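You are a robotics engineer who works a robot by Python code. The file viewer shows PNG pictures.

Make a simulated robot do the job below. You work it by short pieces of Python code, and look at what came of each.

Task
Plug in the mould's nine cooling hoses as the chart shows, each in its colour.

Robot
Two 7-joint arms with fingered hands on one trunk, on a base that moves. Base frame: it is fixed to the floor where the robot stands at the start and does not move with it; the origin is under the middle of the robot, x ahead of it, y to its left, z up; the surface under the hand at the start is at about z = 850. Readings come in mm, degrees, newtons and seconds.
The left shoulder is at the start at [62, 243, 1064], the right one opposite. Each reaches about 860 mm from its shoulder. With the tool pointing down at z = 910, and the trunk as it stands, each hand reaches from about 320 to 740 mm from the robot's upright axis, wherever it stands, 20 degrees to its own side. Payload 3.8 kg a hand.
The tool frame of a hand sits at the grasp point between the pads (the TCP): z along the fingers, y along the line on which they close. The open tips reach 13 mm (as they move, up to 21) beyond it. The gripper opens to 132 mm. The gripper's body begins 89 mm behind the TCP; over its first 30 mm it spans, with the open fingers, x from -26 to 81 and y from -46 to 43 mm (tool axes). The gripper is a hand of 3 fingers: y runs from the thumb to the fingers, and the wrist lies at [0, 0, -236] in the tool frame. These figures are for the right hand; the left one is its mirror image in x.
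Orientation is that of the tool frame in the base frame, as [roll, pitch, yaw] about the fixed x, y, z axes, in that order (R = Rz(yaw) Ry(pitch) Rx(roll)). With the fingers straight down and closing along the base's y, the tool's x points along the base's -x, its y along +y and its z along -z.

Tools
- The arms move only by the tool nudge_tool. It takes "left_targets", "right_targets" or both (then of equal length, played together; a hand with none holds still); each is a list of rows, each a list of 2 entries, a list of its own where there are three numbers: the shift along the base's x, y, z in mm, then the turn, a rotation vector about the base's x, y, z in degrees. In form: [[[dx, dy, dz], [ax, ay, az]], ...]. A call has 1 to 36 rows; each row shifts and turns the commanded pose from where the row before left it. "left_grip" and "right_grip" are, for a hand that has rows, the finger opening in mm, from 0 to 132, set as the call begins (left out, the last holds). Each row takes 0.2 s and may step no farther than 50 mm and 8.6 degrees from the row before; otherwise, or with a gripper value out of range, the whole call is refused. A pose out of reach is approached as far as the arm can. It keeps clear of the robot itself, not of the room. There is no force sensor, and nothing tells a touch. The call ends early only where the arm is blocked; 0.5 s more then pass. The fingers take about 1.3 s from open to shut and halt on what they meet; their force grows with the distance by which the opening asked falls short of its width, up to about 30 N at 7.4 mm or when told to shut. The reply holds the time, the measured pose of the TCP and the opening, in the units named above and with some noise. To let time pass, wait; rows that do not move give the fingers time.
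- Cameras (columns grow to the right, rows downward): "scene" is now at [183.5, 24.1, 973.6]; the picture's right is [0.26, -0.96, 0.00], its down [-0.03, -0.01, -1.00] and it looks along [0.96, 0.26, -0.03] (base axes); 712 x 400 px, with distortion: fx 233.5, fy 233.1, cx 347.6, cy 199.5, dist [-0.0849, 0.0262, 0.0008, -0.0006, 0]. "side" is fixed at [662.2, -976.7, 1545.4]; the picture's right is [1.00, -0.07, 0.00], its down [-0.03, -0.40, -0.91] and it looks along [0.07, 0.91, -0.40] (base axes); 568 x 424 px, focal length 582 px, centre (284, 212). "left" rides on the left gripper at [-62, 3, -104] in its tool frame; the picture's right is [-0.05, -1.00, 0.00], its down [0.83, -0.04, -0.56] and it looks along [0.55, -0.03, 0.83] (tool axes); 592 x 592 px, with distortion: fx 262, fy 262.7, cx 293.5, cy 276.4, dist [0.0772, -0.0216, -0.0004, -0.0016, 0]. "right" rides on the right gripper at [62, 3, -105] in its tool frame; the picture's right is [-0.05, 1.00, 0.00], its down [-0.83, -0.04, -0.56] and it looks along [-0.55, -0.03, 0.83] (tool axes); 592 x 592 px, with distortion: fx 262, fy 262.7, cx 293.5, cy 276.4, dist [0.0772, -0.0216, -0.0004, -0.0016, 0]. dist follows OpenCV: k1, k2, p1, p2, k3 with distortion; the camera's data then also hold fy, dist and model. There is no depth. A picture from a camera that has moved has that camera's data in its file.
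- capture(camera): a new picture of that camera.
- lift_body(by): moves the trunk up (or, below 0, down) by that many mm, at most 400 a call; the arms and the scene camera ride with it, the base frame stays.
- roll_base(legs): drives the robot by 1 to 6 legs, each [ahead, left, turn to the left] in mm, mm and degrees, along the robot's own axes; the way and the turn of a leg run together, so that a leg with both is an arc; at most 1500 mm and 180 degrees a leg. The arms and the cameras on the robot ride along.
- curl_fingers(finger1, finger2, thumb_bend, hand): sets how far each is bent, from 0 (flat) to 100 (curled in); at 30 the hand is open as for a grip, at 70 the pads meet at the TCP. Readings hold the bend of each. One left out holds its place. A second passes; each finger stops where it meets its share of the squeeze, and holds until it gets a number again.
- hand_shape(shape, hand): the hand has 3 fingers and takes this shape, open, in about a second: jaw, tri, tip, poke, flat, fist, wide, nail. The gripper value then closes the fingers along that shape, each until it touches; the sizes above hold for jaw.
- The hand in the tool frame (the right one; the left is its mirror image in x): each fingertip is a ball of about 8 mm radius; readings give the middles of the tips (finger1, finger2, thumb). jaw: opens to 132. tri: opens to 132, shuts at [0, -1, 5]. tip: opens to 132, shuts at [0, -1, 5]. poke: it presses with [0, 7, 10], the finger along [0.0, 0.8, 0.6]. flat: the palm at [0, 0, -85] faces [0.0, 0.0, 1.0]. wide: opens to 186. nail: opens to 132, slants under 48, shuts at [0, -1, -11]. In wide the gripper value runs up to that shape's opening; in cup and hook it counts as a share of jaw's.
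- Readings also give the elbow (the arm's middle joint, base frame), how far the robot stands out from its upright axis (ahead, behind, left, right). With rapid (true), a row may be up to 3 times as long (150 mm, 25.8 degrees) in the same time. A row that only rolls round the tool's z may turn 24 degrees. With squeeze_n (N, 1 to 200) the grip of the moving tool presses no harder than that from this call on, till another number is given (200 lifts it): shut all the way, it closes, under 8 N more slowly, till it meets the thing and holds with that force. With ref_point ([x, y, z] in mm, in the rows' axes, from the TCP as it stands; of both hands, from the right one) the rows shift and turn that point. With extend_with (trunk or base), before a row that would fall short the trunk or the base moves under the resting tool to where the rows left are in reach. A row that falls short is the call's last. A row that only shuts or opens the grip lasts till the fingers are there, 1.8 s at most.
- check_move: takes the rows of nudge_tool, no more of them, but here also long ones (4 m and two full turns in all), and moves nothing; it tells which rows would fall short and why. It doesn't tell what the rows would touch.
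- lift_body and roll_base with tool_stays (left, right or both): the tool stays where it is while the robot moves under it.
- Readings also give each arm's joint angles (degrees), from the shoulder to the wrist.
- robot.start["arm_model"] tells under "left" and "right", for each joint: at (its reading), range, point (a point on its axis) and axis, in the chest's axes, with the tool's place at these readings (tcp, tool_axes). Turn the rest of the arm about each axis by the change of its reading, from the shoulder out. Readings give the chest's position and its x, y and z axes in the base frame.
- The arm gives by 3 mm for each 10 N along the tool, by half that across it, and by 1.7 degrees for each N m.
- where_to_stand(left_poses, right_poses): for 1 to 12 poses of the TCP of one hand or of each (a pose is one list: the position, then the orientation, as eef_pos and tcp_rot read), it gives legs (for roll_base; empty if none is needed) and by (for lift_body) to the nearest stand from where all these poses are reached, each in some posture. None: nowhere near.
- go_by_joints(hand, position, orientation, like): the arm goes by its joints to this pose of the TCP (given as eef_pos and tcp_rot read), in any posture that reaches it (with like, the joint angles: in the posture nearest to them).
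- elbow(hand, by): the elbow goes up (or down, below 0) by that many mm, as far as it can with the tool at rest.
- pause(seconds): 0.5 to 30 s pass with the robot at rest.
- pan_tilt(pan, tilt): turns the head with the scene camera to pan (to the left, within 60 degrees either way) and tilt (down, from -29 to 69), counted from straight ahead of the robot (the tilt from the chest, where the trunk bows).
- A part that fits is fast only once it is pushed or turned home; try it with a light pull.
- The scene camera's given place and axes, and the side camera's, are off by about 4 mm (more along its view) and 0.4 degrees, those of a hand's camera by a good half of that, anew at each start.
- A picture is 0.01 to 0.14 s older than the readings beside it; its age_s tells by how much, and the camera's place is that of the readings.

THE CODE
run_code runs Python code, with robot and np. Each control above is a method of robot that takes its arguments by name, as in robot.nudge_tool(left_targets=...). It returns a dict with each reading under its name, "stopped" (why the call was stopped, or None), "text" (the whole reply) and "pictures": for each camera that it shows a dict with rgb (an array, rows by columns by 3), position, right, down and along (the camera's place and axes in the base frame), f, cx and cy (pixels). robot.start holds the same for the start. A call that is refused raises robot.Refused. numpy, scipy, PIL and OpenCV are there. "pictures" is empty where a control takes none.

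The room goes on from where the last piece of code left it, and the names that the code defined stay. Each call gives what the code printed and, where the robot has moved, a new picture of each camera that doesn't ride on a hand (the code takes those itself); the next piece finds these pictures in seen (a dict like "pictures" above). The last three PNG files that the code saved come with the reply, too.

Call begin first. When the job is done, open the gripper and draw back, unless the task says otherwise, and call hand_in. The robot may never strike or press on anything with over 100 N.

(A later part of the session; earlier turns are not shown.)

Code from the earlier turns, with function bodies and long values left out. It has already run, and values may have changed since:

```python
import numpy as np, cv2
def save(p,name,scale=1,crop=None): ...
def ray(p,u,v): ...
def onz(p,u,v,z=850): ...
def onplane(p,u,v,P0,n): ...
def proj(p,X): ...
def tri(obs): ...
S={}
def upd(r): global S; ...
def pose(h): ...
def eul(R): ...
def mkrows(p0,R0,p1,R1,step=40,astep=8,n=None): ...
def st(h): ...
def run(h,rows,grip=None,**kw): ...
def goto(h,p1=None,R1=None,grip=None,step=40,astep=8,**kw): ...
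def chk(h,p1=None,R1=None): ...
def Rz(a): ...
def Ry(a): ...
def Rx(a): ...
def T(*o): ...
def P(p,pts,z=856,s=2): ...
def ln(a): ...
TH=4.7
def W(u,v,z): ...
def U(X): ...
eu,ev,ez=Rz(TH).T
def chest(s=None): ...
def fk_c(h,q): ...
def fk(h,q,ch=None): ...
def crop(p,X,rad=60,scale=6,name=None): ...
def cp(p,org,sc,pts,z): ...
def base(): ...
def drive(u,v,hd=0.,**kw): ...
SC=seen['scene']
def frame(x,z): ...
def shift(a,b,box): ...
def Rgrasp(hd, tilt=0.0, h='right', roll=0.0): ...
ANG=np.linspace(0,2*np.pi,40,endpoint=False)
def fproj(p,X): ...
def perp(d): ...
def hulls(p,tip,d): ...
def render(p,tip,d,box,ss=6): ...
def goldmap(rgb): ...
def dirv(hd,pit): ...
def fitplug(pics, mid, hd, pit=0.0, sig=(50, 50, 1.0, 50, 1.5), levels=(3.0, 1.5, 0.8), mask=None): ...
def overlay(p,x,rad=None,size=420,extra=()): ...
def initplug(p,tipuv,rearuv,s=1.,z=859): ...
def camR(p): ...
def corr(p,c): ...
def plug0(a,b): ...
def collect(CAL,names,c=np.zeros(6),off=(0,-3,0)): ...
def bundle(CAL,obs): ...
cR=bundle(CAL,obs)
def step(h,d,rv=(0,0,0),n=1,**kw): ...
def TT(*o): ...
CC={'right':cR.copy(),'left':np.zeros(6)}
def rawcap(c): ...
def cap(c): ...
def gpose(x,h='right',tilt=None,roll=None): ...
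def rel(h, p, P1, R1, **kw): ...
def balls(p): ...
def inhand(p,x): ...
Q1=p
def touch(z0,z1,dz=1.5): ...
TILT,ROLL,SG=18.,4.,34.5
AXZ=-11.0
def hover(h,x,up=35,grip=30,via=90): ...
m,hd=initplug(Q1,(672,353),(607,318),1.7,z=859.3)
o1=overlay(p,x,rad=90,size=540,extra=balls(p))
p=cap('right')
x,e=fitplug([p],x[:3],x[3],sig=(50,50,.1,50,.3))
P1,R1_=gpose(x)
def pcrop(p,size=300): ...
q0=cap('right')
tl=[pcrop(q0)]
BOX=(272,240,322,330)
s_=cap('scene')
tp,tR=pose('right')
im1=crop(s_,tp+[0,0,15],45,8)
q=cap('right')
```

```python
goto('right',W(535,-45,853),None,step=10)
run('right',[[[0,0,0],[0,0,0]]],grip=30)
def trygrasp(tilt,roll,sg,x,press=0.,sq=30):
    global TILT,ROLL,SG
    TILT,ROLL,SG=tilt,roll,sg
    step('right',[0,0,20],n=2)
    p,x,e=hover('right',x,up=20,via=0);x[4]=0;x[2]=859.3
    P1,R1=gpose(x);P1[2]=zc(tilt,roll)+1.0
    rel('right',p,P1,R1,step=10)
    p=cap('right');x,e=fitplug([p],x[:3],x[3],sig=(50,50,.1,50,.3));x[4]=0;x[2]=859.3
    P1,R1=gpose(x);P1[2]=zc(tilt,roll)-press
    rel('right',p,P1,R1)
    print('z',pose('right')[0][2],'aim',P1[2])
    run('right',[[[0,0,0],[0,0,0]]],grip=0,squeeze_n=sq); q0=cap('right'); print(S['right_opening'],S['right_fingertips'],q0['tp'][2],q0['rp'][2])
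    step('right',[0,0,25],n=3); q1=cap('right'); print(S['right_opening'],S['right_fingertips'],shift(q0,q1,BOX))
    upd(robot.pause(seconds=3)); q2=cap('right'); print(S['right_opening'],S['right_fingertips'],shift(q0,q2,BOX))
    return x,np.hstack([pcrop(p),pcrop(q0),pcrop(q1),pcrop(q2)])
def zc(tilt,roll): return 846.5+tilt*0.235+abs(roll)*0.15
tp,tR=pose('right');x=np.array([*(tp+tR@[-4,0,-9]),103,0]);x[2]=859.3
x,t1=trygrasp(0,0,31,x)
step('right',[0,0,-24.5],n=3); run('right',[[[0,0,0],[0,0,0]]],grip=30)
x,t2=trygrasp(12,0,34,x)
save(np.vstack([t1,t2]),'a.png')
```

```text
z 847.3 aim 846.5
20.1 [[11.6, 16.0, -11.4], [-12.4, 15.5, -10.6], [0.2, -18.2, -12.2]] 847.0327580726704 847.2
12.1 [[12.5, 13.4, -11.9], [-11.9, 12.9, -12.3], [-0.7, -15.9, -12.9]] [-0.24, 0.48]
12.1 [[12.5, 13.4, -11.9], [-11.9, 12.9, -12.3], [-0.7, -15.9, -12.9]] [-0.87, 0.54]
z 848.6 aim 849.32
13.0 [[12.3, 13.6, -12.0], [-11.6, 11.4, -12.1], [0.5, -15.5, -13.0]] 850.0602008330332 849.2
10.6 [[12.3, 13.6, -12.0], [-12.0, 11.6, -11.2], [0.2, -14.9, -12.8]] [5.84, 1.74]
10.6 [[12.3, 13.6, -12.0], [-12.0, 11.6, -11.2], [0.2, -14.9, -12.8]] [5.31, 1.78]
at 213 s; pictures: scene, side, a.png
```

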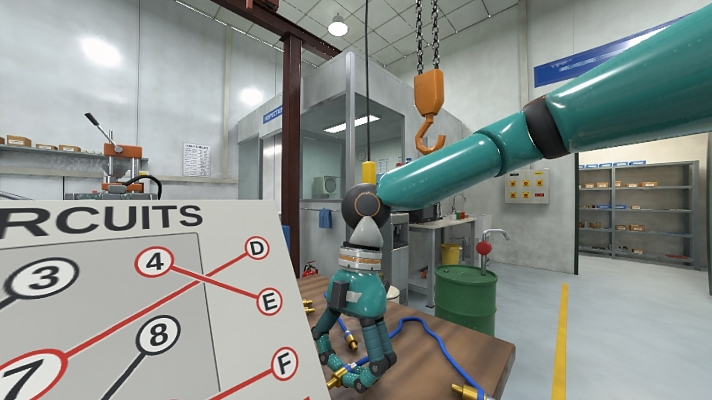

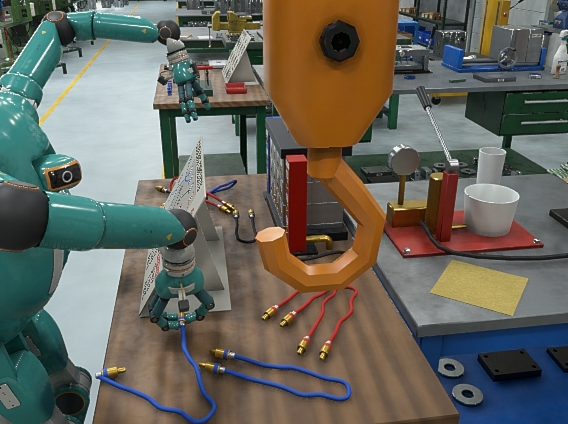

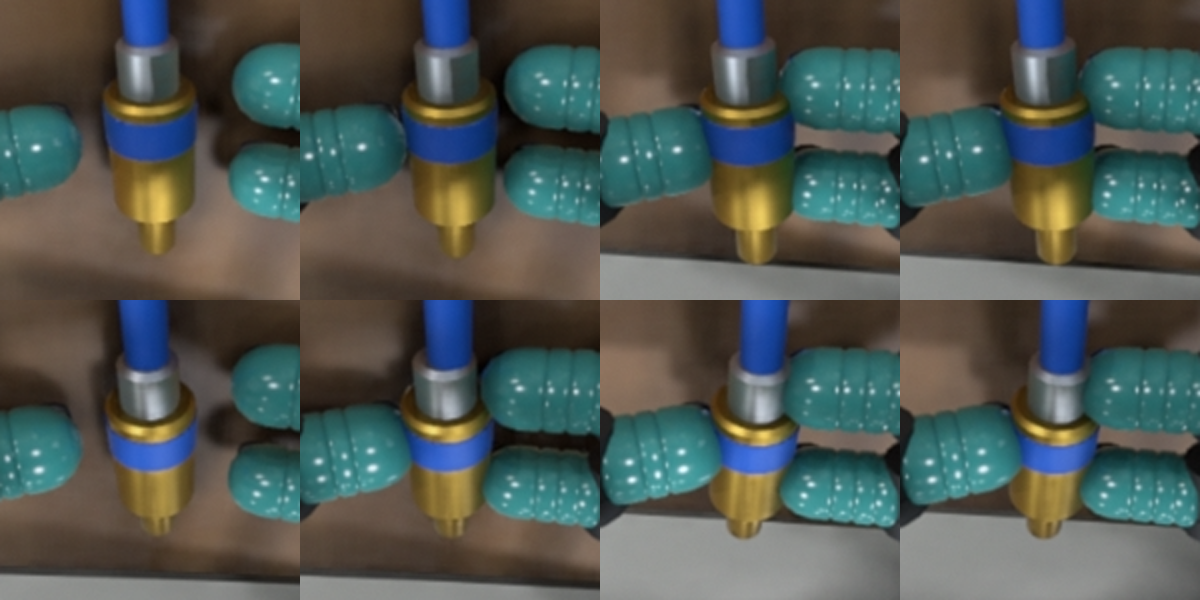

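```python
ZR=[[[0,0,0],[0,0,0]]]
def trygrasp(tilt,roll,sg,x,press=0.,sq=30):
    global TILT,ROLL,SG
    TILT,ROLL,SG=tilt,roll,sg
    step('right',[0,0,15],n=2)
    p,x,e=hover('right',x,up=15,via=0);x[4]=0;x[2]=859.3
    P1,R1=gpose(x);P1[2]=zc(tilt,roll)+1.0
    rel('right',p,P1,R1,step=10)
    p=cap('right');x,e=fitplug([p],x[:3],x[3],sig=(50,50,.1,50,.3));x[4]=0;x[2]=859.3
    P1,R1=gpose(x);P1[2]=zc(tilt,roll)-press
    rel('right',p,P1,R1)
    print('z',pose('right')[0][2],'aim',P1[2])
    run('right',ZR,grip=0,squeeze_n=sq); upd(robot.pause(seconds=1.5)); q0=cap('right'); print(S['right_opening'],S['right_fingertips'],q0['tp'][2],q0['rp'][2])
    step('right',[0,0,25],n=3); upd(robot.pause(seconds=1)); q1=cap('right'); print(S['right_opening'],S['right_fingertips'],shift(q0,q1,BOX))
    run('right',ZR,grip=0,squeeze_n=30); upd(robot.pause(seconds=2)); q2=cap('right'); print(S['right_opening'],S['right_fingertips'],shift(q0,q2,BOX))
    return x,np.hstack([pcrop(p),pcrop(q0),pcrop(q1),pcrop(q2)])
step('right',[0,0,-23.5],n=3); run('right',ZR,grip=30)
x,t1=trygrasp(10,5,35,x,1,12)
step('right',[0,0,-24],n=3); run('right',ZR,grip=30)
x,t2=trygrasp(7,3,36,x,1,12)
save(np.vstack([t1,t2]),'a.png')
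```

```text
z 848.0 aim 848.6
11.5 [[12.5, 11.9, -11.0], [-11.9, 12.2, -11.0], [0.5, -17.3, -11.7]] 848.1182027479463 849.1
11.4 [[12.5, 11.9, -11.0], [-11.9, 12.2, -11.0], [0.5, -17.3, -11.7]] [0.01, -0.82]
9.5 [[12.2, 11.2, -10.6], [-11.6, 10.3, -11.2], [-0.4, -16.3, -12.0]] [-0.33, -0.14]
z 847.5 aim 847.595
11.7 [[12.2, 11.6, -11.8], [-12.0, 13.3, -10.4], [0.0, -15.7, -12.6]] 848.2807948113674 847.1
11.7 [[12.0, 11.9, -11.1], [-12.0, 13.3, -10.4], [0.0, -15.7, -12.6]] [-0.16, -0.87]
10.5 [[12.2, 11.1, -11.6], [-11.1, 11.8, -10.6], [0.2, -14.6, -12.3]] [0.48, 0.55]
at 238 s; pictures: scene, side, a.png
```

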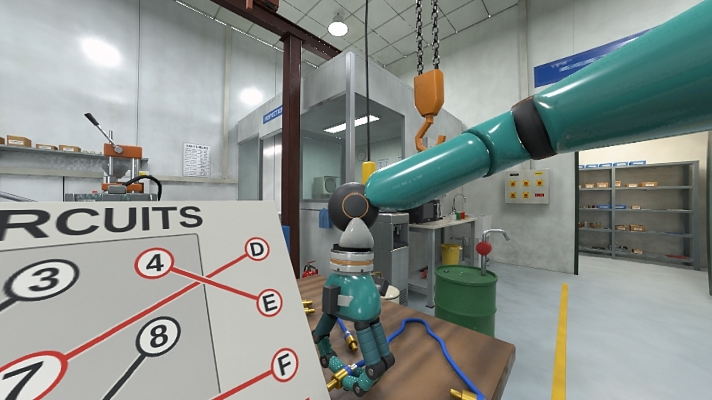

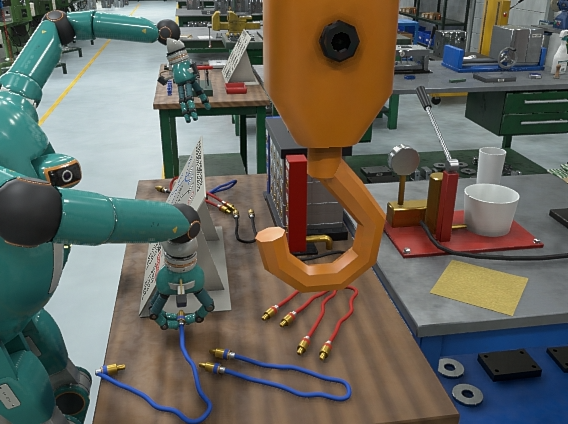

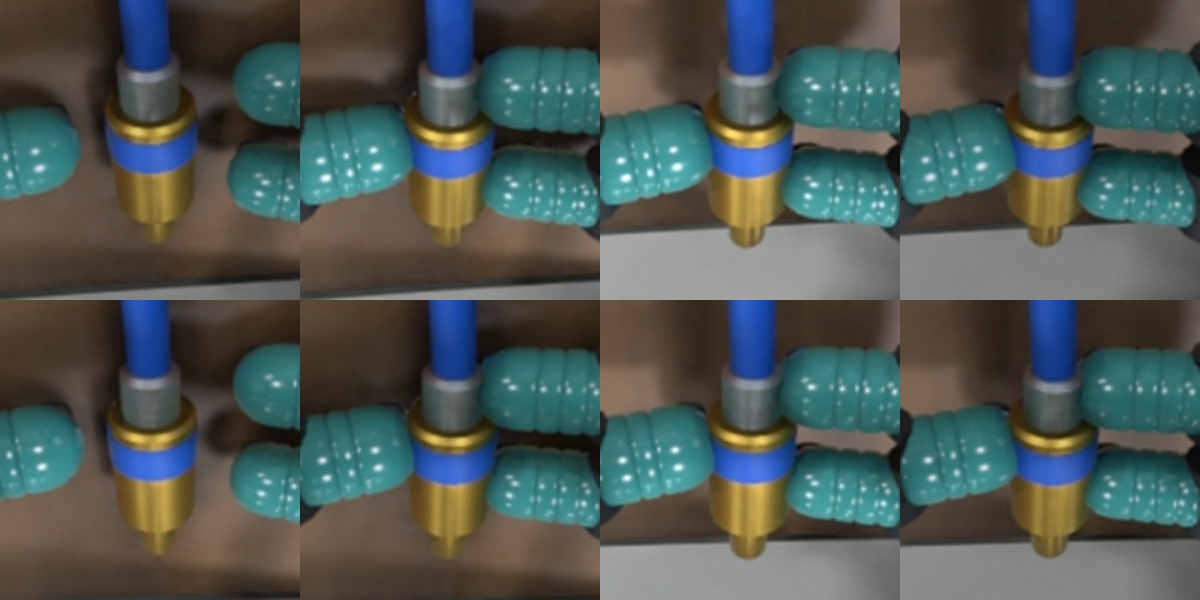

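```python
run('right',ZR,grip=0,squeeze_n=20)
qref=cap('right');tl=[pcrop(qref,240)]
def slip(h,q0):
    q=cap(h);a=goldmap(q0['rgb'][235:340,265:330])[0].astype(np.float32);b=goldmap(q['rgb'][235:340,265:330])[0].astype(np.float32)
    w=np.eye(2,3,dtype=np.float32)
    try: cc,w=cv2.findTransformECC(a,b,w,cv2.MOTION_TRANSLATION,(3,50,1e-4),None,5)
    except Exception: cc=0;w[:,2]=9
    return q,w[:,2],cc
for (u,v,z,t) in [(540,-70,960,10),(550,-90,1050,15),(550,-90,1140,20),(540,-80,1220,25),(540,-70,1300,25)]:
    goto('right',W(u,v,z),Rgrasp(92,t,roll=0),step=15,astep=3); upd(robot.pause(seconds=.6))
    q,sh,cc=slip('right',qref); print(z,S['right_opening'],S['right_fingertips'],sh,round(cc,2)); tl.append(pcrop(q,240))
    if np.abs(sh).max()>2.5 or S['right_opening']<7: break
st('right');save(np.hstack(tl),'a.png')
```

```text
960 9.4 [[11.0, 12.3, -10.7], [-12.3, 12.0, -10.3], [0.6, -15.9, -11.6]] [-0.69 -1.26] 0.96
1050 9.4 [[11.0, 12.3, -10.7], [-12.3, 12.0, -10.3], [0.0, -14.6, -11.7]] [-0.74 -1.71] 0.96
1140 9.5 [[11.0, 12.3, -10.7], [-12.3, 12.0, -10.3], [0.0, -14.6, -11.7]] [-0.62 -1.94] 0.94
1220 9.4 [[12.0, 11.9, -10.4], [-11.7, 13.4, -9.8], [0.0, -14.6, -11.7]] [-0.39 -2.77] 0.83
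right t 248.1 [ 546.2  -35.  1218.1] [180.   25.2 -83.3] open 9.4 J [ 103.1   91.3  -69.2   90.6  132.9  -99.1 -149.2] elb [ 307.4 -254.3 1318.1]
at 248 s; pictures: scene, side, a.png
```

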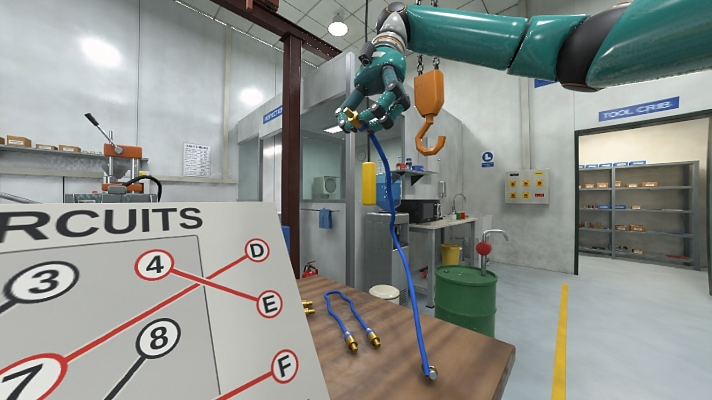

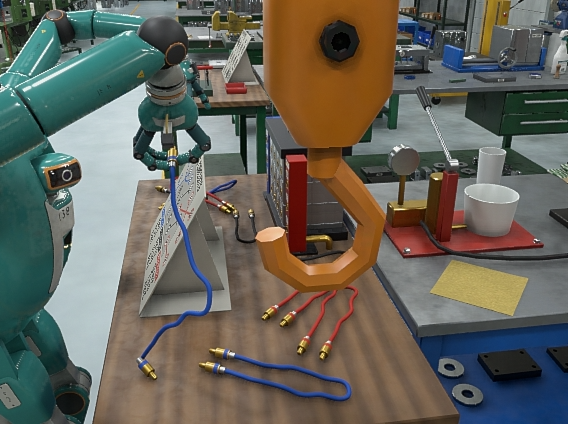

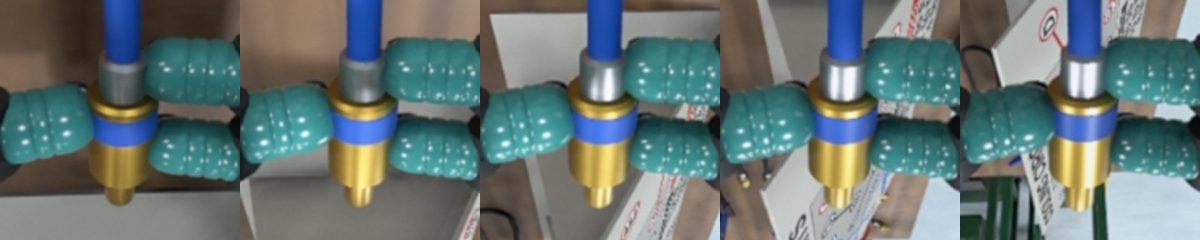

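```python
tl=[]
for (u,v,z,hd,t) in [(570,-70,1290,70,35),(620,-80,1360,45,45),(690,-70,1400,25,50),(750,-60,1400,15,50)]:
    c=chk('right',W(u,v,z),Rgrasp(hd,t))['text']
    if 'every row' not in c: print(c);break
    goto('right',W(u,v,z),Rgrasp(hd,t,roll=0),step=12,astep=3); upd(robot.pause(seconds=.6))
    q,sh,cc=slip('right',qref); print(z,S['right_opening'],S['right_fingertips'],sh,round(cc,2)); tl.append(pcrop(q,240))
    if np.abs(sh).max()>5 or S['right_opening']<6: break
st('right');save(np.hstack(tl),'a.png')
```

```text
1290 8.3 [[12.2, 10.8, -11.6], [-12.1, 12.0, -10.3], [0.0, -14.6, -11.7]] [-0.93 -7.84] 0.77
right t 254.6 [ 571.4  -21.7 1291.8] [ 180.    35.1 -105.2] open 8.3 J [ 111.3   92.5  -69.5   85.9  135.2  -93.  -128.6] elb [ 300.1 -254.8 1329.3]
at 255 s; pictures: scene, side, a.png
```

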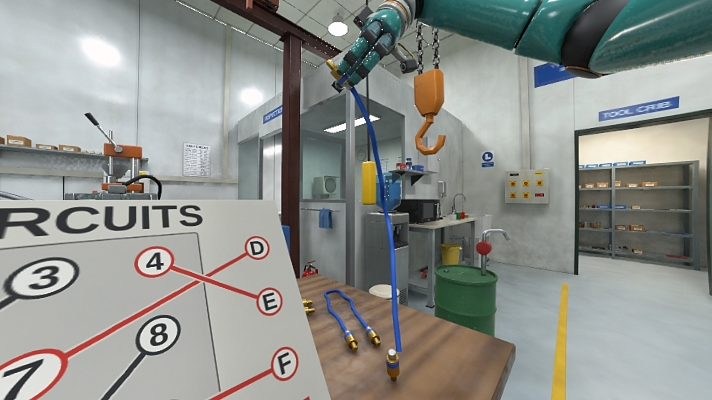

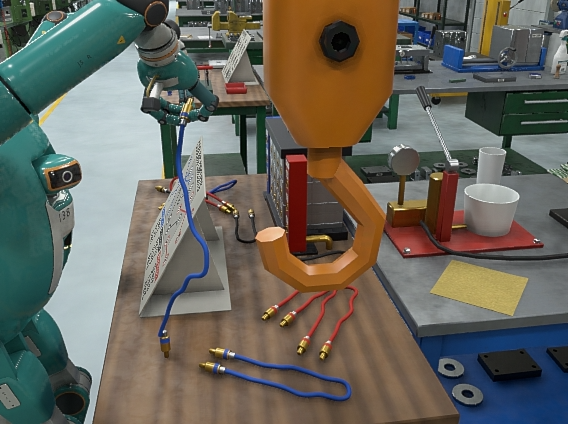

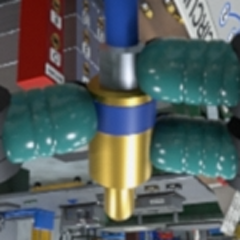

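```python
goto('right',W(545,-90,1150),Rgrasp(85,10),step=20,astep=4)
goto('right',W(540,-70,950),Rgrasp(90,-5),step=20,astep=4)
goto('right',W(540,-50,870),Rgrasp(90,-12),step=15,astep=4); st('right')
q=cap('right'); save(pcrop(q,400),'a.png')
upd(robot.pan_tilt(pan=-50,tilt=30))
```

```text
right t 263.9 [543.5  -5.8 870.1] [-179.7  -12.3  -85.4] open 8.2 J [  85.8   68.4  -94.1  114.    80.9  -77.2 -114.4] elb [ 412.5 -196.4 1223.2]
at 265 s; pictures: scene, side, a.png
```

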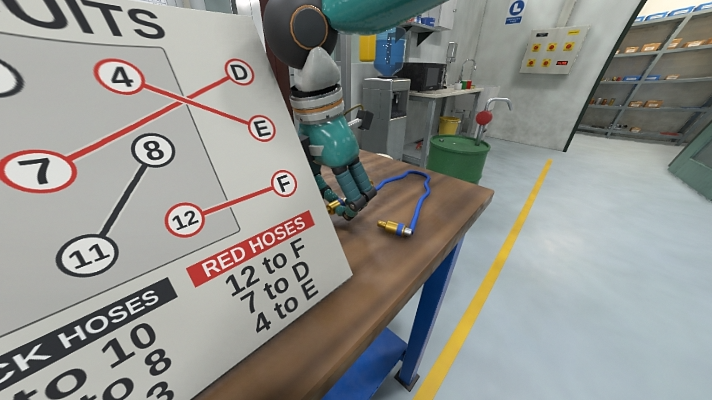

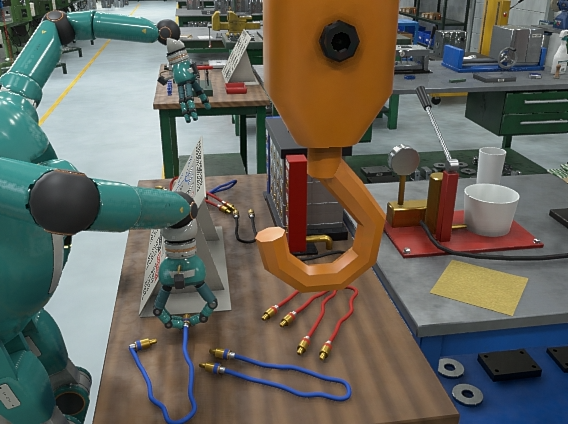

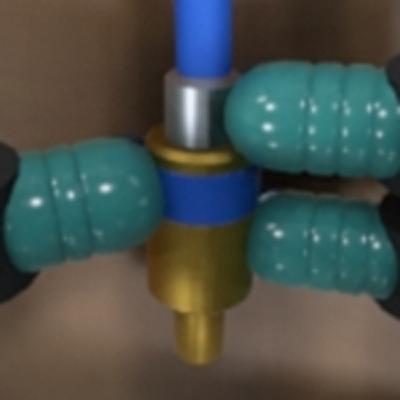

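```python
goto('right',W(540,-75,858),Rgrasp(90,-8),step=10); goto('right',W(540,-75,851),Rgrasp(90,-8),step=10)
run('right',ZR,grip=32); step('right',[0,0,60],n=3)
goto('right',W(520,-240,990),Rgrasp(0,0),grip=40); st('right')
p=cap('right'); save(p,'a.png',1.5); Q2=p
print(shift(SC,SC,(200,130,480,330)),U(onz(seen['side'],139,317,851)),U(onz(seen['side'],231,310,851)))
```

```text
right t 272.0 [ 535.4 -196.5  990.4] [ 179.9    0.4 -175.5] open 37.1 J [ 86.2 103.1 -86.2 105.1 103.7 -77.4 -70.7] elb [ 257.1 -288.5 1280.8]
[0.0, 0.0] [440.27  35.15 851.  ] [632.67  31.38 851.  ]
at 272 s; pictures: scene, side, a.png
```

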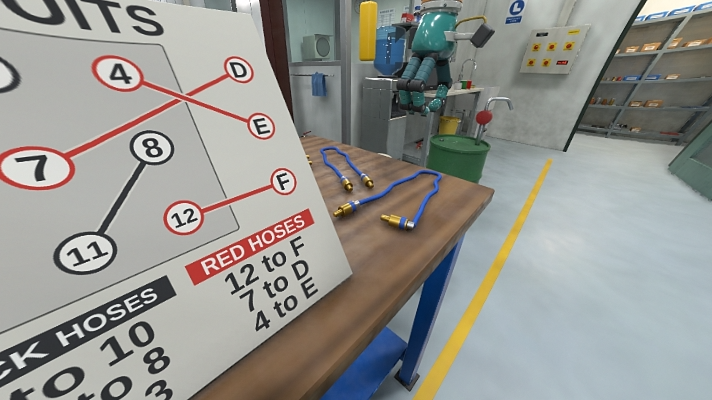

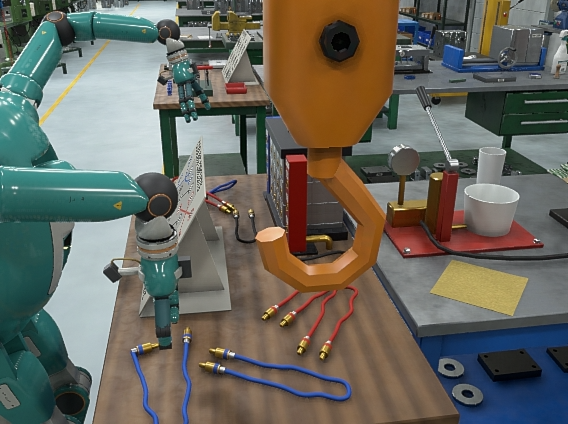

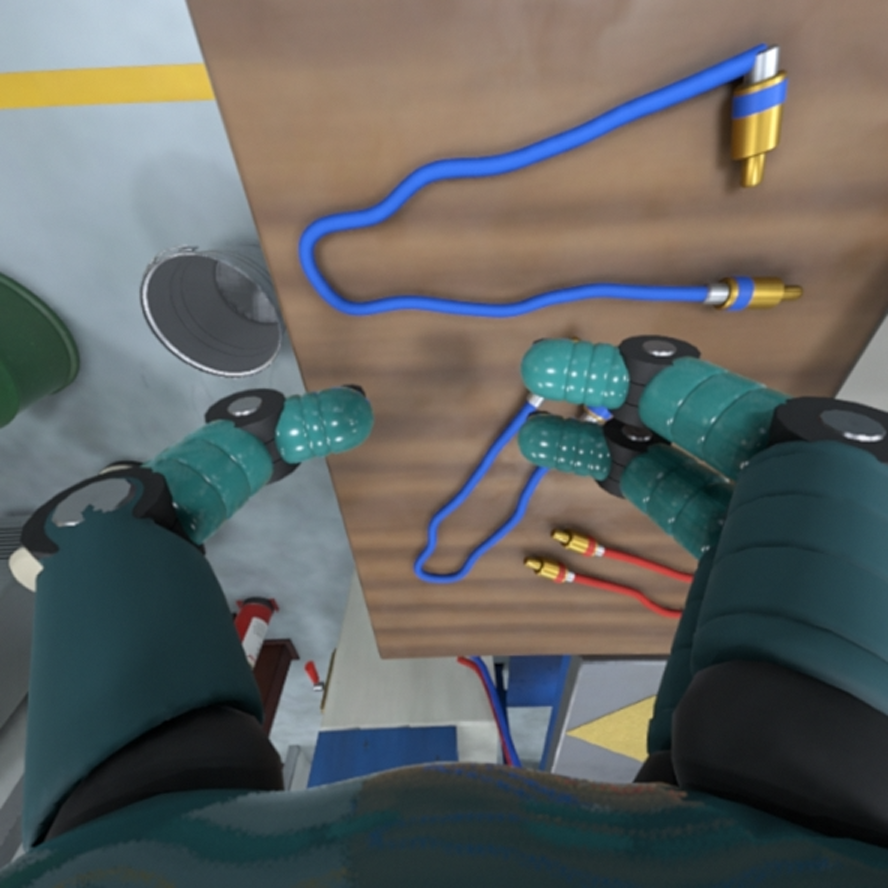

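```python
pts=[U(onz(Q2,u/1.5,v/1.5,854.3)) for u,v in [(330,222),(311,238),(307,258),(316,282),(335,303),(358,309)]];print(np.array(pts))
ap=pts[2]
for hd in (-60,-120,-178):
    goto('right',W(ap[0],ap[1]+10,960),Rgrasp(hd,0,roll=0),grip=24)
st('right')
goto('right',W(ap[0],ap[1],875),Rgrasp(-178,0,roll=0),step=25)
p=cap('right'); 
def showballs(p,X,rad=110,size=660,pts=()):
    c=fproj(p,X);s=size/(2*rad);o=c-rad
    im=cv2.warpAffine(p['rgb'],np.array([[s,0,-o[0]*s],[0,s,-o[1]*s]]),(size,size),flags=cv2.INTER_CUBIC)
    for Y in pts:
        for a in (fproj(p,np.atleast_2d(Y))-o)*s: cv2.circle(im,tuple(np.round(a).astype(int)),2,(0,255,0),-1)
    print('crop origin',o,'scale',s);return im
def footprint(p,z=857.):
    out=[]
    for t in p['tips']:
        c=p['tp']+p['tR']@t;c[2]=z;out.append(c+8*np.stack([np.cos(ANG),np.sin(ANG),0*ANG],1))
    return out
save(showballs(p,W(*ap),pts=footprint(p)),'a.png')
```

```text
[[ 488.47 -299.68  854.3 ]
 [ 495.88 -311.86  854.3 ]
 [ 506.01 -316.7   854.3 ]
 [ 519.27 -314.83  854.3 ]
 [ 531.97 -306.35  854.3 ]
 [ 536.2  -293.08  854.3 ]]
right t 278.7 [ 529.6 -265.8  960.6] [-180.    -0.1    6.3] open 23.6 J [ 75.6 105.3 -83.5  97.  105.  -72.9  95. ] elb [ 237.6 -293.9 1276.5]
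crop origin [187.21 129.45] scale 3.0
at 280 s; pictures: scene, side, a.png
```

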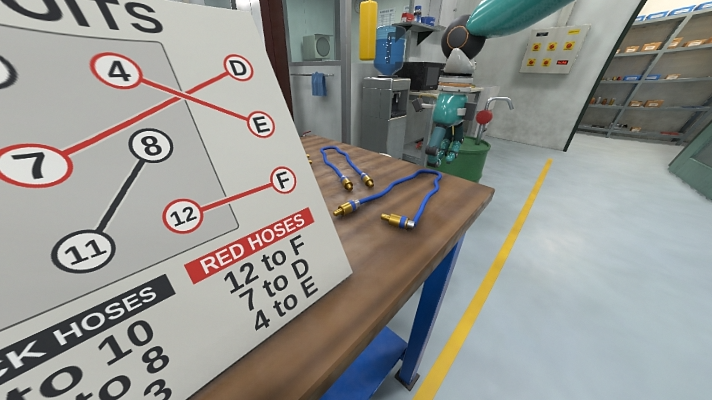

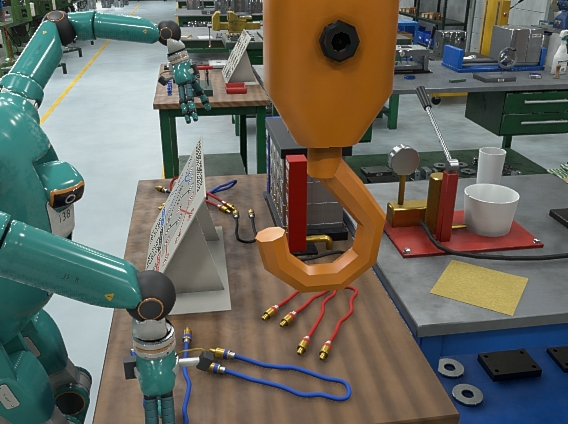

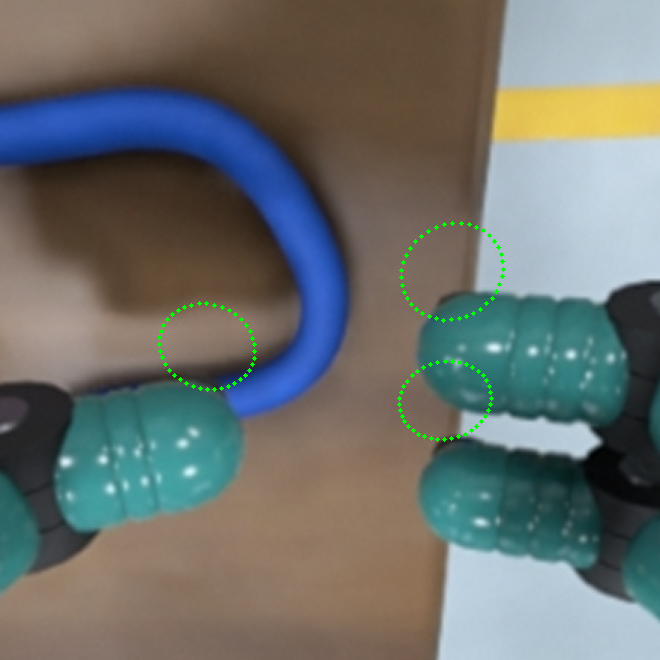

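```python
o=np.array([187.21,129.45])
a,b,c=[onz(p,*(o+np.array(q)/3),854.3) for q in [(272,170),(312,243),(324,310)]]
d=c-a;hd=np.degrees(np.arctan2(d[1],d[0]))-TH;print(U(b),hd)
hd=-170
rel('right',p,np.array([b[0],b[1],862]),Rgrasp(hd,0,roll=0),step=10)
goto('right',np.array([*pose('right')[0][:2],846.3]),None,step=6); st('right')
p=cap('right');t1=pcrop(p,400)
run('right',ZR,grip=0,squeeze_n=10); upd(robot.pause(seconds=1.5)); print(S['right_opening'],S['right_fingertips']);t2=pcrop(cap('right'),400)
step('right',[0,10,40],n=5); upd(robot.pause(seconds=1)); print(S['right_opening'],S['right_fingertips']);t3=pcrop(cap('right'),400)
save(np.hstack([t1,t2,t3]),'a.png')
```

```text
[ 521.13 -313.85  854.3 ] -161.18613313011508
right t 281.8 [ 545.6 -268.7  847.9] [-179.9    0.    14.5] open 23.7 J [ 70.1  94.8 -92.9  89.1 103.8 -57.8  85.6] elb [ 291.1 -286.6 1234.1]
1.1 [[12.1, 5.4, -10.4], [-11.3, 7.7, -11.2], [0.1, -13.2, -12.1]]
0.3 [[11.9, 5.3, -10.0], [-11.3, 7.7, -11.2], [0.0, -12.5, -11.9]]
at 286 s; pictures: scene, side, a.png
```

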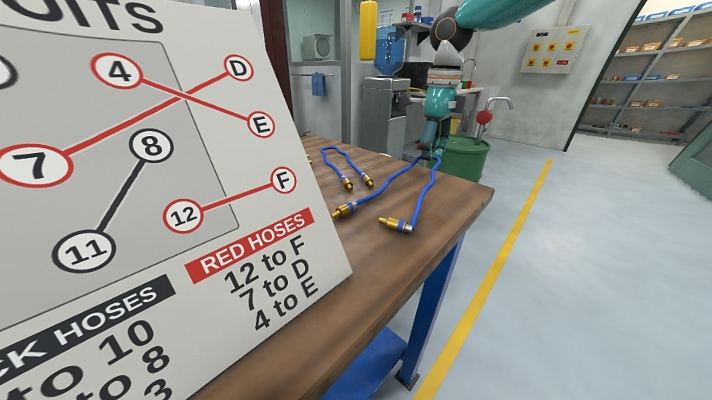

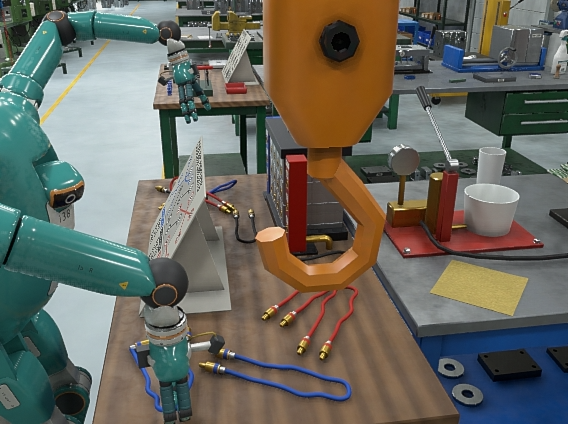

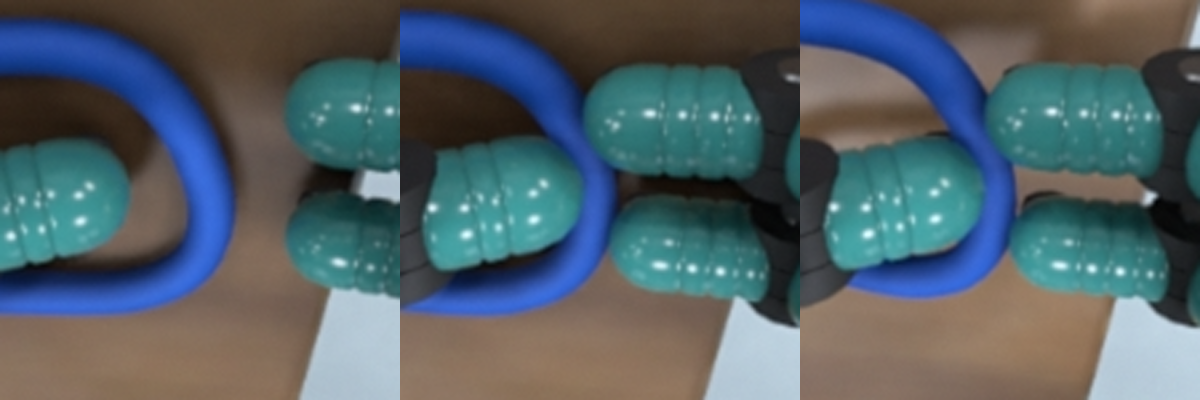

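```python
run('right',ZR,grip=0,squeeze_n=15)
tl=[]
for (u,v,z,hd,ro) in [(522,-275,950,-168,18),(525,-230,1020,-160,35),(530,-180,1090,-140,50),(540,-140,1160,-115,62)]:
    c=chk('right',W(u,v,z),Rgrasp(hd,0,roll=ro))['text']
    if 'every row' not in c: print(c);break
    goto('right',W(u,v,z),Rgrasp(hd,0,roll=ro),step=15,astep=4); upd(robot.pause(seconds=.6))
    q=cap('right'); print(z,S['right_opening'],S['right_fingertips']); tl.append(pcrop(q,300))
    if S['right_fingertips'][1][1]-S['right_fingertips'][2][1]<16: break
st('right');save(np.hstack(tl),'a.png')
upd(robot.pan_tilt(pan=-50,tilt=10))
```

```text
950 0.0 [[12.3, 4.6, -10.3], [-12.1, 7.1, -11.2], [-0.4, -11.1, -11.0]]
1020 0.0 [[12.3, 4.6, -10.3], [-12.1, 7.1, -11.2], [-0.4, -11.1, -11.0]]
1090 0.0 [[12.3, 4.6, -10.3], [-12.1, 7.1, -11.2], [-0.4, -11.1, -11.0]]
right hand would fall short: row 1, 2 (row 1: joint 4 at its end (1 is at the shoulder); short by 39.0 mm and 13.0 degrees; the last pose is in reach with the trunk moved by -100.0 mm; with extend_with the robot looks for a place from which the rows are in reach)
right fingertips at the last pose, as now bent (base frame): [[548.0, -83.0, 1170.0], [540.0, -105.0, 1172.0], [536.0, -91.0, 1156.0]]
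right t 293.5 [ 542.4 -136.2 1089.3] [129.8   0.   45.2] open 0.0 J [  94.3   97.2  -81.3  143.3   57.1 -101.   114.9] elb [ 287.  -273.9 1292.1]
at 295 s; pictures: scene, side, a.png
```

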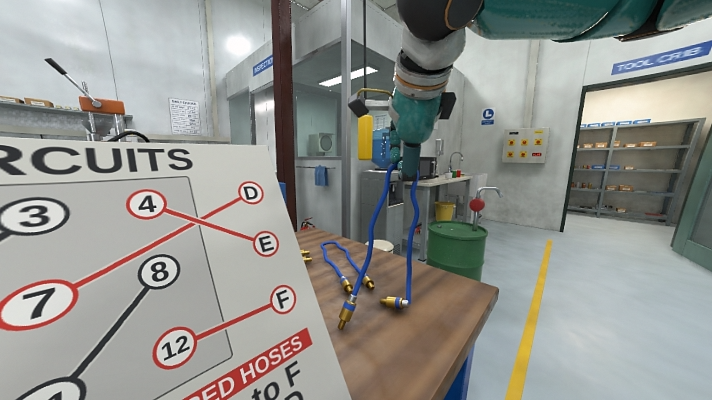

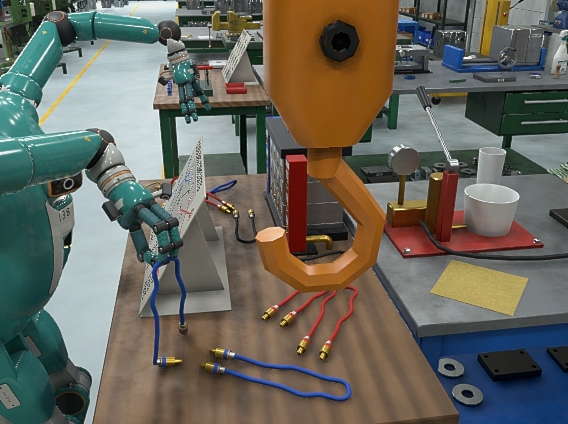

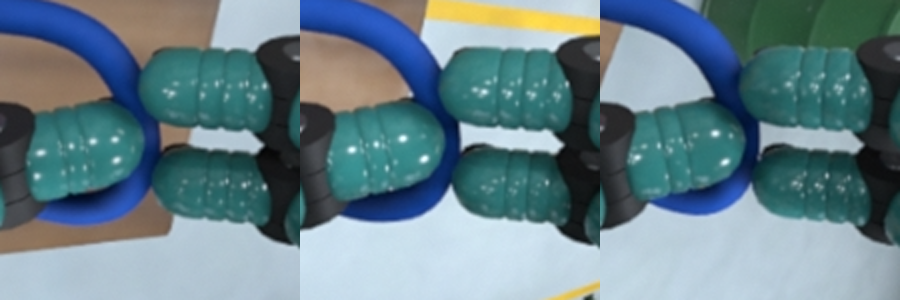

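```python
tl=[]
for (u,v,z,hd,ro) in [(600,-150,1160,-120,60),(690,-120,1230,-90,70)]:
    c=chk('right',W(u,v,z),Rgrasp(hd,0,roll=ro))['text']
    if 'every row' not in c: print(c);break
    goto('right',W(u,v,z),Rgrasp(hd,0,roll=ro),step=12,astep=4); upd(robot.pause(seconds=1))
    q=cap('right'); print(z,S['right_opening'],S['right_fingertips']); tl.append(pcrop(q,300))
st('right');st('left');save(np.hstack(tl),'a.png')
upd(robot.pan_tilt(pan=-35,tilt=0))
```

```text
1160 0.0 [[12.3, 4.6, -10.3], [-12.1, 7.1, -11.2], [-0.4, -11.1, -11.0]]
1230 0.0 [[12.3, 4.6, -10.3], [-12.1, 7.1, -11.2], [-0.4, -11.1, -11.0]]
right t 302.8 [ 698.9  -63.4 1231. ] [110.1  -0.1  94.7] open 0.0 J [ 94.3 102.6 -74.  124.   48.8 -46.5  69.7] elb [ 254.9 -283.1 1300.7]
left t 302.8 [ 540.7  728.9 1117.7] [179.7 -19.6 -15.3] open 131.9 J [-26.9 125.7  32.2  89.5 -53.8  65.2  78.8] elb [ 166.6  752.9 1351. ]
at 304 s; pictures: scene, side, a.png
```

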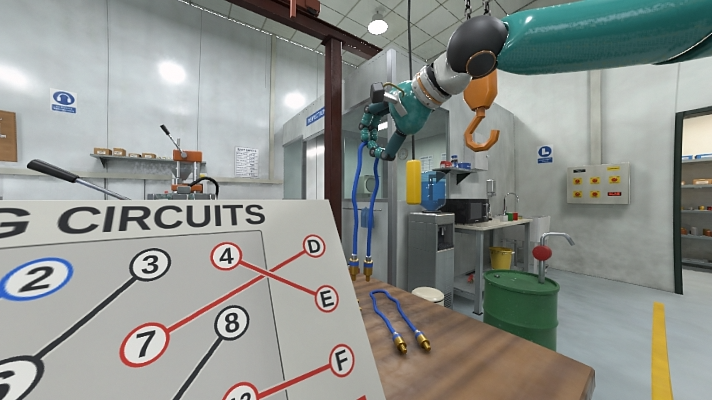

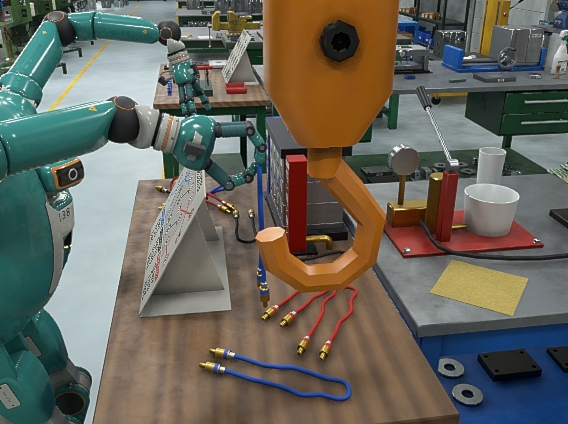

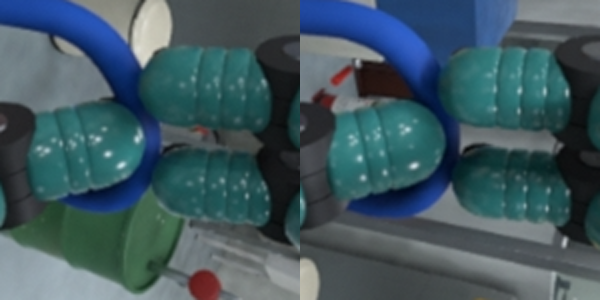

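```python
goto('left',W(520,560,1250),Rgrasp(-10,25,'left'))
goto('right',W(685,-40,1250),None,step=12)
drive(150,500); q1=cap('right'); print(S['right_fingertips'])
drive(150,860); q2=cap('right'); print(S['right_fingertips']); st('right'); print(U(pose('right')[0]))
upd(robot.pan_tilt(pan=-35,tilt=20))
save(np.hstack([pcrop(q1),pcrop(q2)]),'a.png')
```

```text
base (array([143.86, 503.71]), -0.10000000000000053) [549.0, 280.0, 579.0, 589.0]
[[12.3, 4.6, -10.3], [-12.1, 7.1, -11.2], [-0.4, -11.1, -11.0]]
STOPPED: stopped in leg 1: the robot was blocked (the scanner: something stands in the base's way); the commanded pose is now the measured one
base (array([149.5 , 677.33]), 0.0) [549.0, 280.0, 579.0, 588.0]
[[12.3, 4.6, -10.3], [-12.1, 7.1, -11.2], [-0.4, -11.1, -11.0]]
right t 320.9 [ 655.1  453.8 1250.2] [110.1  -0.2  94.3] open 0.0 J [106.5  92.6 -77.8 128.4  48.3 -61.2  77.8] elb [ 274.3  183.3 1315.5]
[ 690.08  398.6  1250.2 ]
at 322 s; pictures: scene, side, a.png
```

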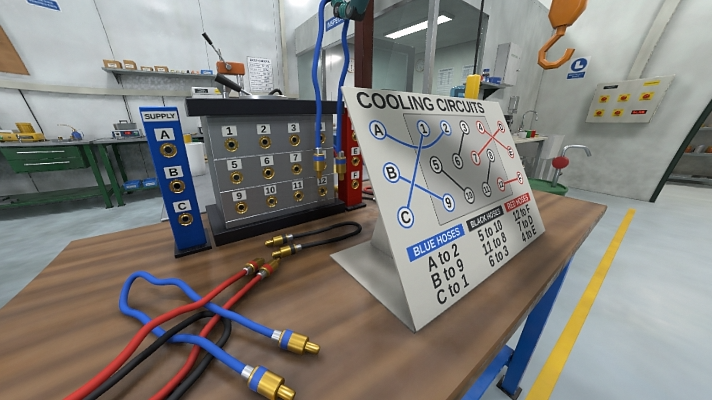

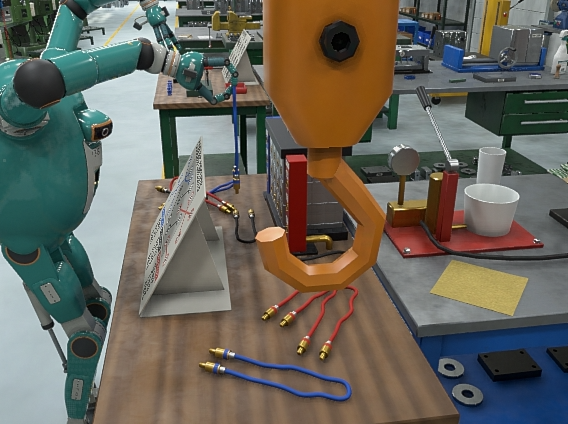

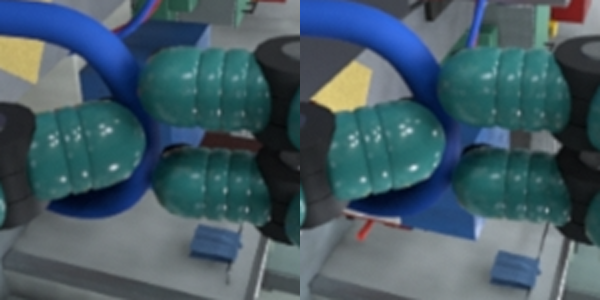

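```python
S1=seen['scene']
print('b3 loop',U(onz(S1,124,290,854)),U(onz(S1,135,274,854)))
path=[(685,560,1250,-75,70),(640,720,1220,-65,65),(610,800,1180,-62,65)]
def follow(h,path,step=15,astep=4,tilt=0):
    for (u,v,z,hd,ro) in path:
        c=chk(h,W(u,v,z),Rgrasp(hd,tilt,h,roll=ro))['text']
        if 'every row' not in c: print((u,v,z),c);return False
        goto(h,W(u,v,z),Rgrasp(hd,tilt,h,roll=ro),step=step,astep=astep)
    return True
follow('right',path); upd(robot.pause(seconds=2)); st('right'); st('left')
upd(robot.pan_tilt(pan=10,tilt=25))
```

```text
b3 loop [725.58 740.15 854.  ] [763.57 732.19 854.  ]
right t 335.2 [ 543.8  847.1 1176.9] [115.   -0.1 122.6] open 0.0 J [114.3  35.9 -78.7 118.9  41.7 -74.3  94.3] elb [ 436.6  443.1 1320.1]
left t 335.2 [ 446.2 1038.1 1251. ] [-179.9  -25.1   -5.4] open 131.9 J [  2.1 123.9  38.4 108.8 -58.3  81.8 117.7] elb [  98.1 1186.8 1373.7]
at 337 s; pictures: scene, side
```

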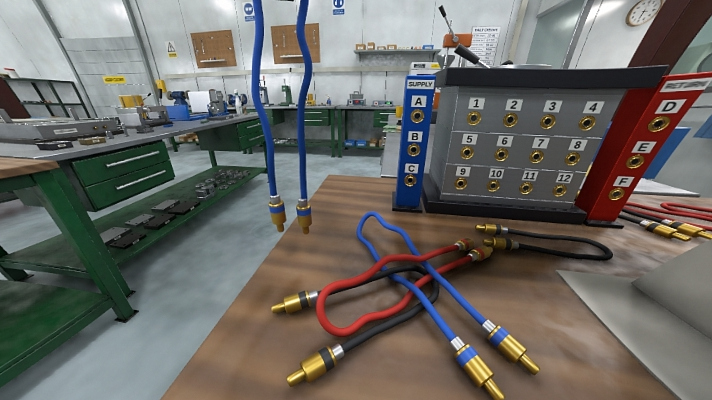

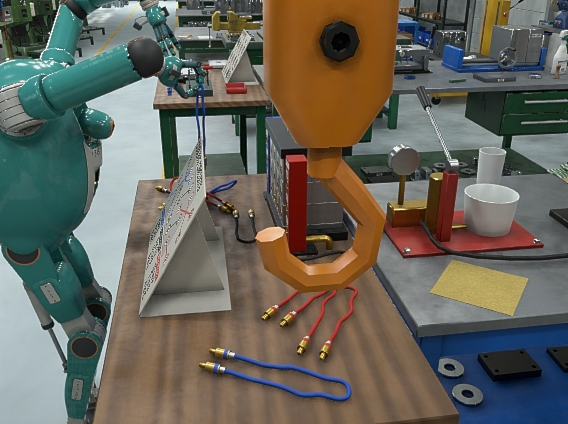

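```python
S1=seen['scene']
print(U(onplane(S1,281,231,W(600,0,0),eu)),U(onplane(S1,305,233,W(620,0,0),eu)))
path=[(612,790,1150,-70,65),(640,790,1122,-72,65),(700,790,1080,-75,60),(760,790,1020,-78,50),(810,790,950,-80,40),(840,790,895,-80,32)]
follow('right',path,step=12); upd(robot.pause(seconds=1)); st('right')
```

```text
[600.   829.09 900.73] [620.   802.34 887.76]
(840, 790, 895) right hand would fall short: row 1 (row 1: the arm is stretched; short by 22.0 mm and 3.0 degrees; the last pose is in reach with the trunk moved by -150.0 mm; with extend_with the robot looks for a place from which the rows are in reach)
right fingertips at the last pose, as now bent (base frame): [[769.0, 869.0, 906.0], [775.0, 846.0, 907.0], [758.0, 854.0, 899.0]]
right t 349.4 [740.9 851.9 950.4] [140.    0.1 104.7] open 0.0 J [ 98.1   9.  -85.8  49.8  61.  -56.4  63.9] elb [ 441.1  561.1 1183.6]
at 349 s; pictures: scene, side
```

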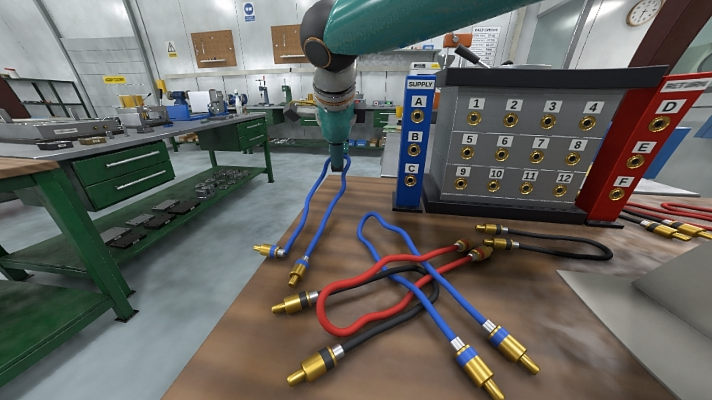

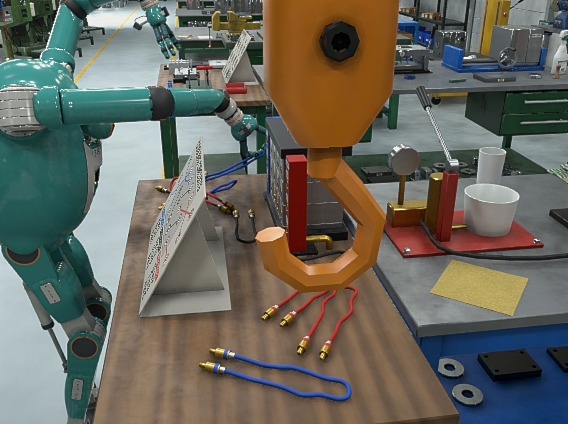

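```python
S1=seen['scene']
for uv in [(253,247),(284,253),(293,283),(305,260)]: print(U(onz(S1,*uv,859)))
print('edge',U(onz(S1,260,267,850)),U(onz(S1,163,399,850)),U(onz(S1,328,176,850)))
save(S1,'a.png',5,(230,170,400,310))
```

```text
[609.34 885.65 859.  ]
[604.66 832.15 859.  ]
[550.25 796.4  859.  ]
[595.3  796.23 859.  ]
edge [578.73 858.75 850.  ] [414.46 857.89 850.  ] [973.85 859.51 850.  ]
at 349 s; pictures: a.png
```

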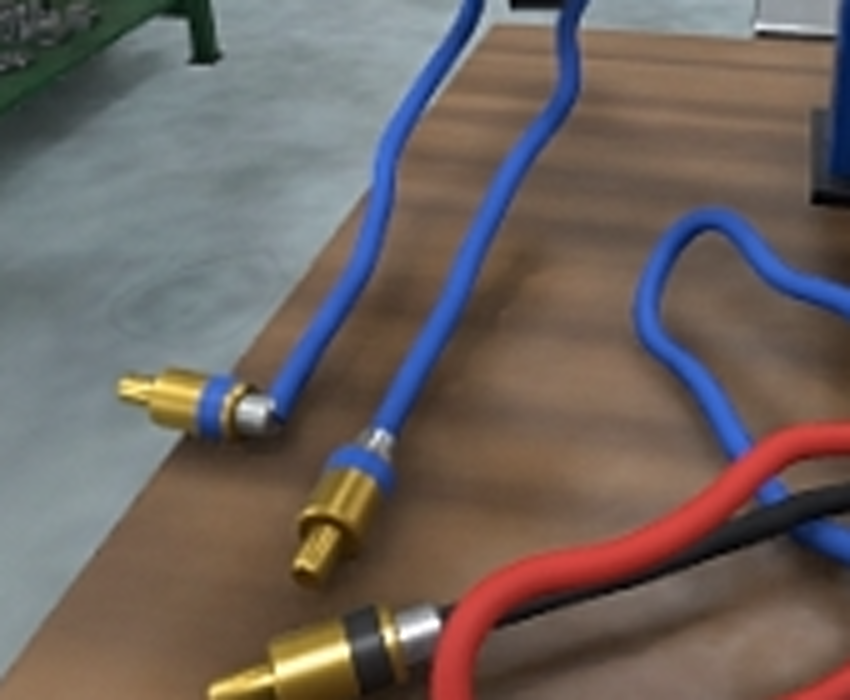

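```python
path=[(760,785,1030,-78,50),(700,775,1100,-75,60),(640,760,1150,-75,65),(612,745,1150,-80,65)]
follow('right',path,step=12); upd(robot.pause(seconds=1.5))
path=[(640,745,1122,-80,65),(700,752,1080,-80,60),(760,765,1020,-80,52),(805,775,950,-80,45),(815,778,900,-80,42)]
follow('right',path,step=12); upd(robot.pause(seconds=1)); st('right')
```

```text
right t 366.9 [748.5 842.5 901. ] [138.1   0.1 104.4] open 0.0 J [ 93.8   7.7 -90.3  48.   56.2 -50.5  68.4] elb [ 438.6  559.1 1157.7]
at 367 s; pictures: scene, side
```

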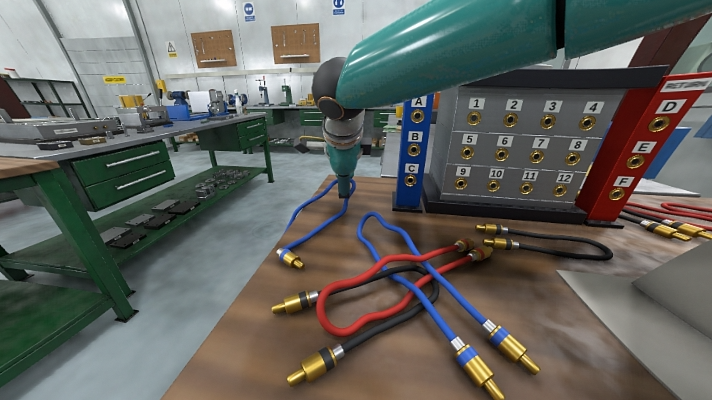

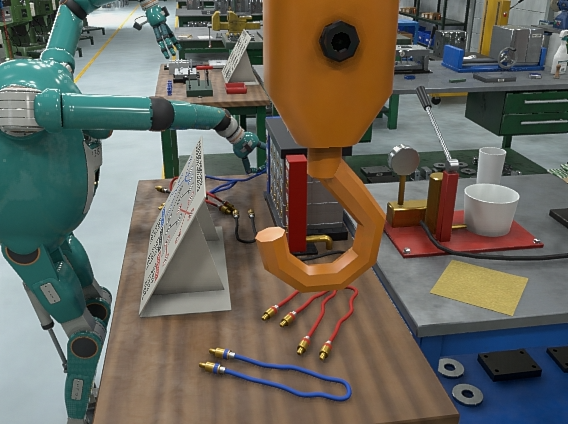

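```python
save(seen['scene'],'a.png',5,(240,150,400,290))
goto('left',W(600,1010,1080),Rgrasp(-80,15,'left'),grip=132); st('left')
p=cap('left'); save(p,'b.png',1.5)
```

```text
left t 369.1 [ 514.5 1056.2 1081.5] [-179.8  -14.8  -75.4] open 131.9 J [-41.2 139.1  41.4  87.2 -37.6  68.9  22.2] elb [ 206.7 1150.7 1368.6]
at 369 s; pictures: scene, side, a.png, b.png
```

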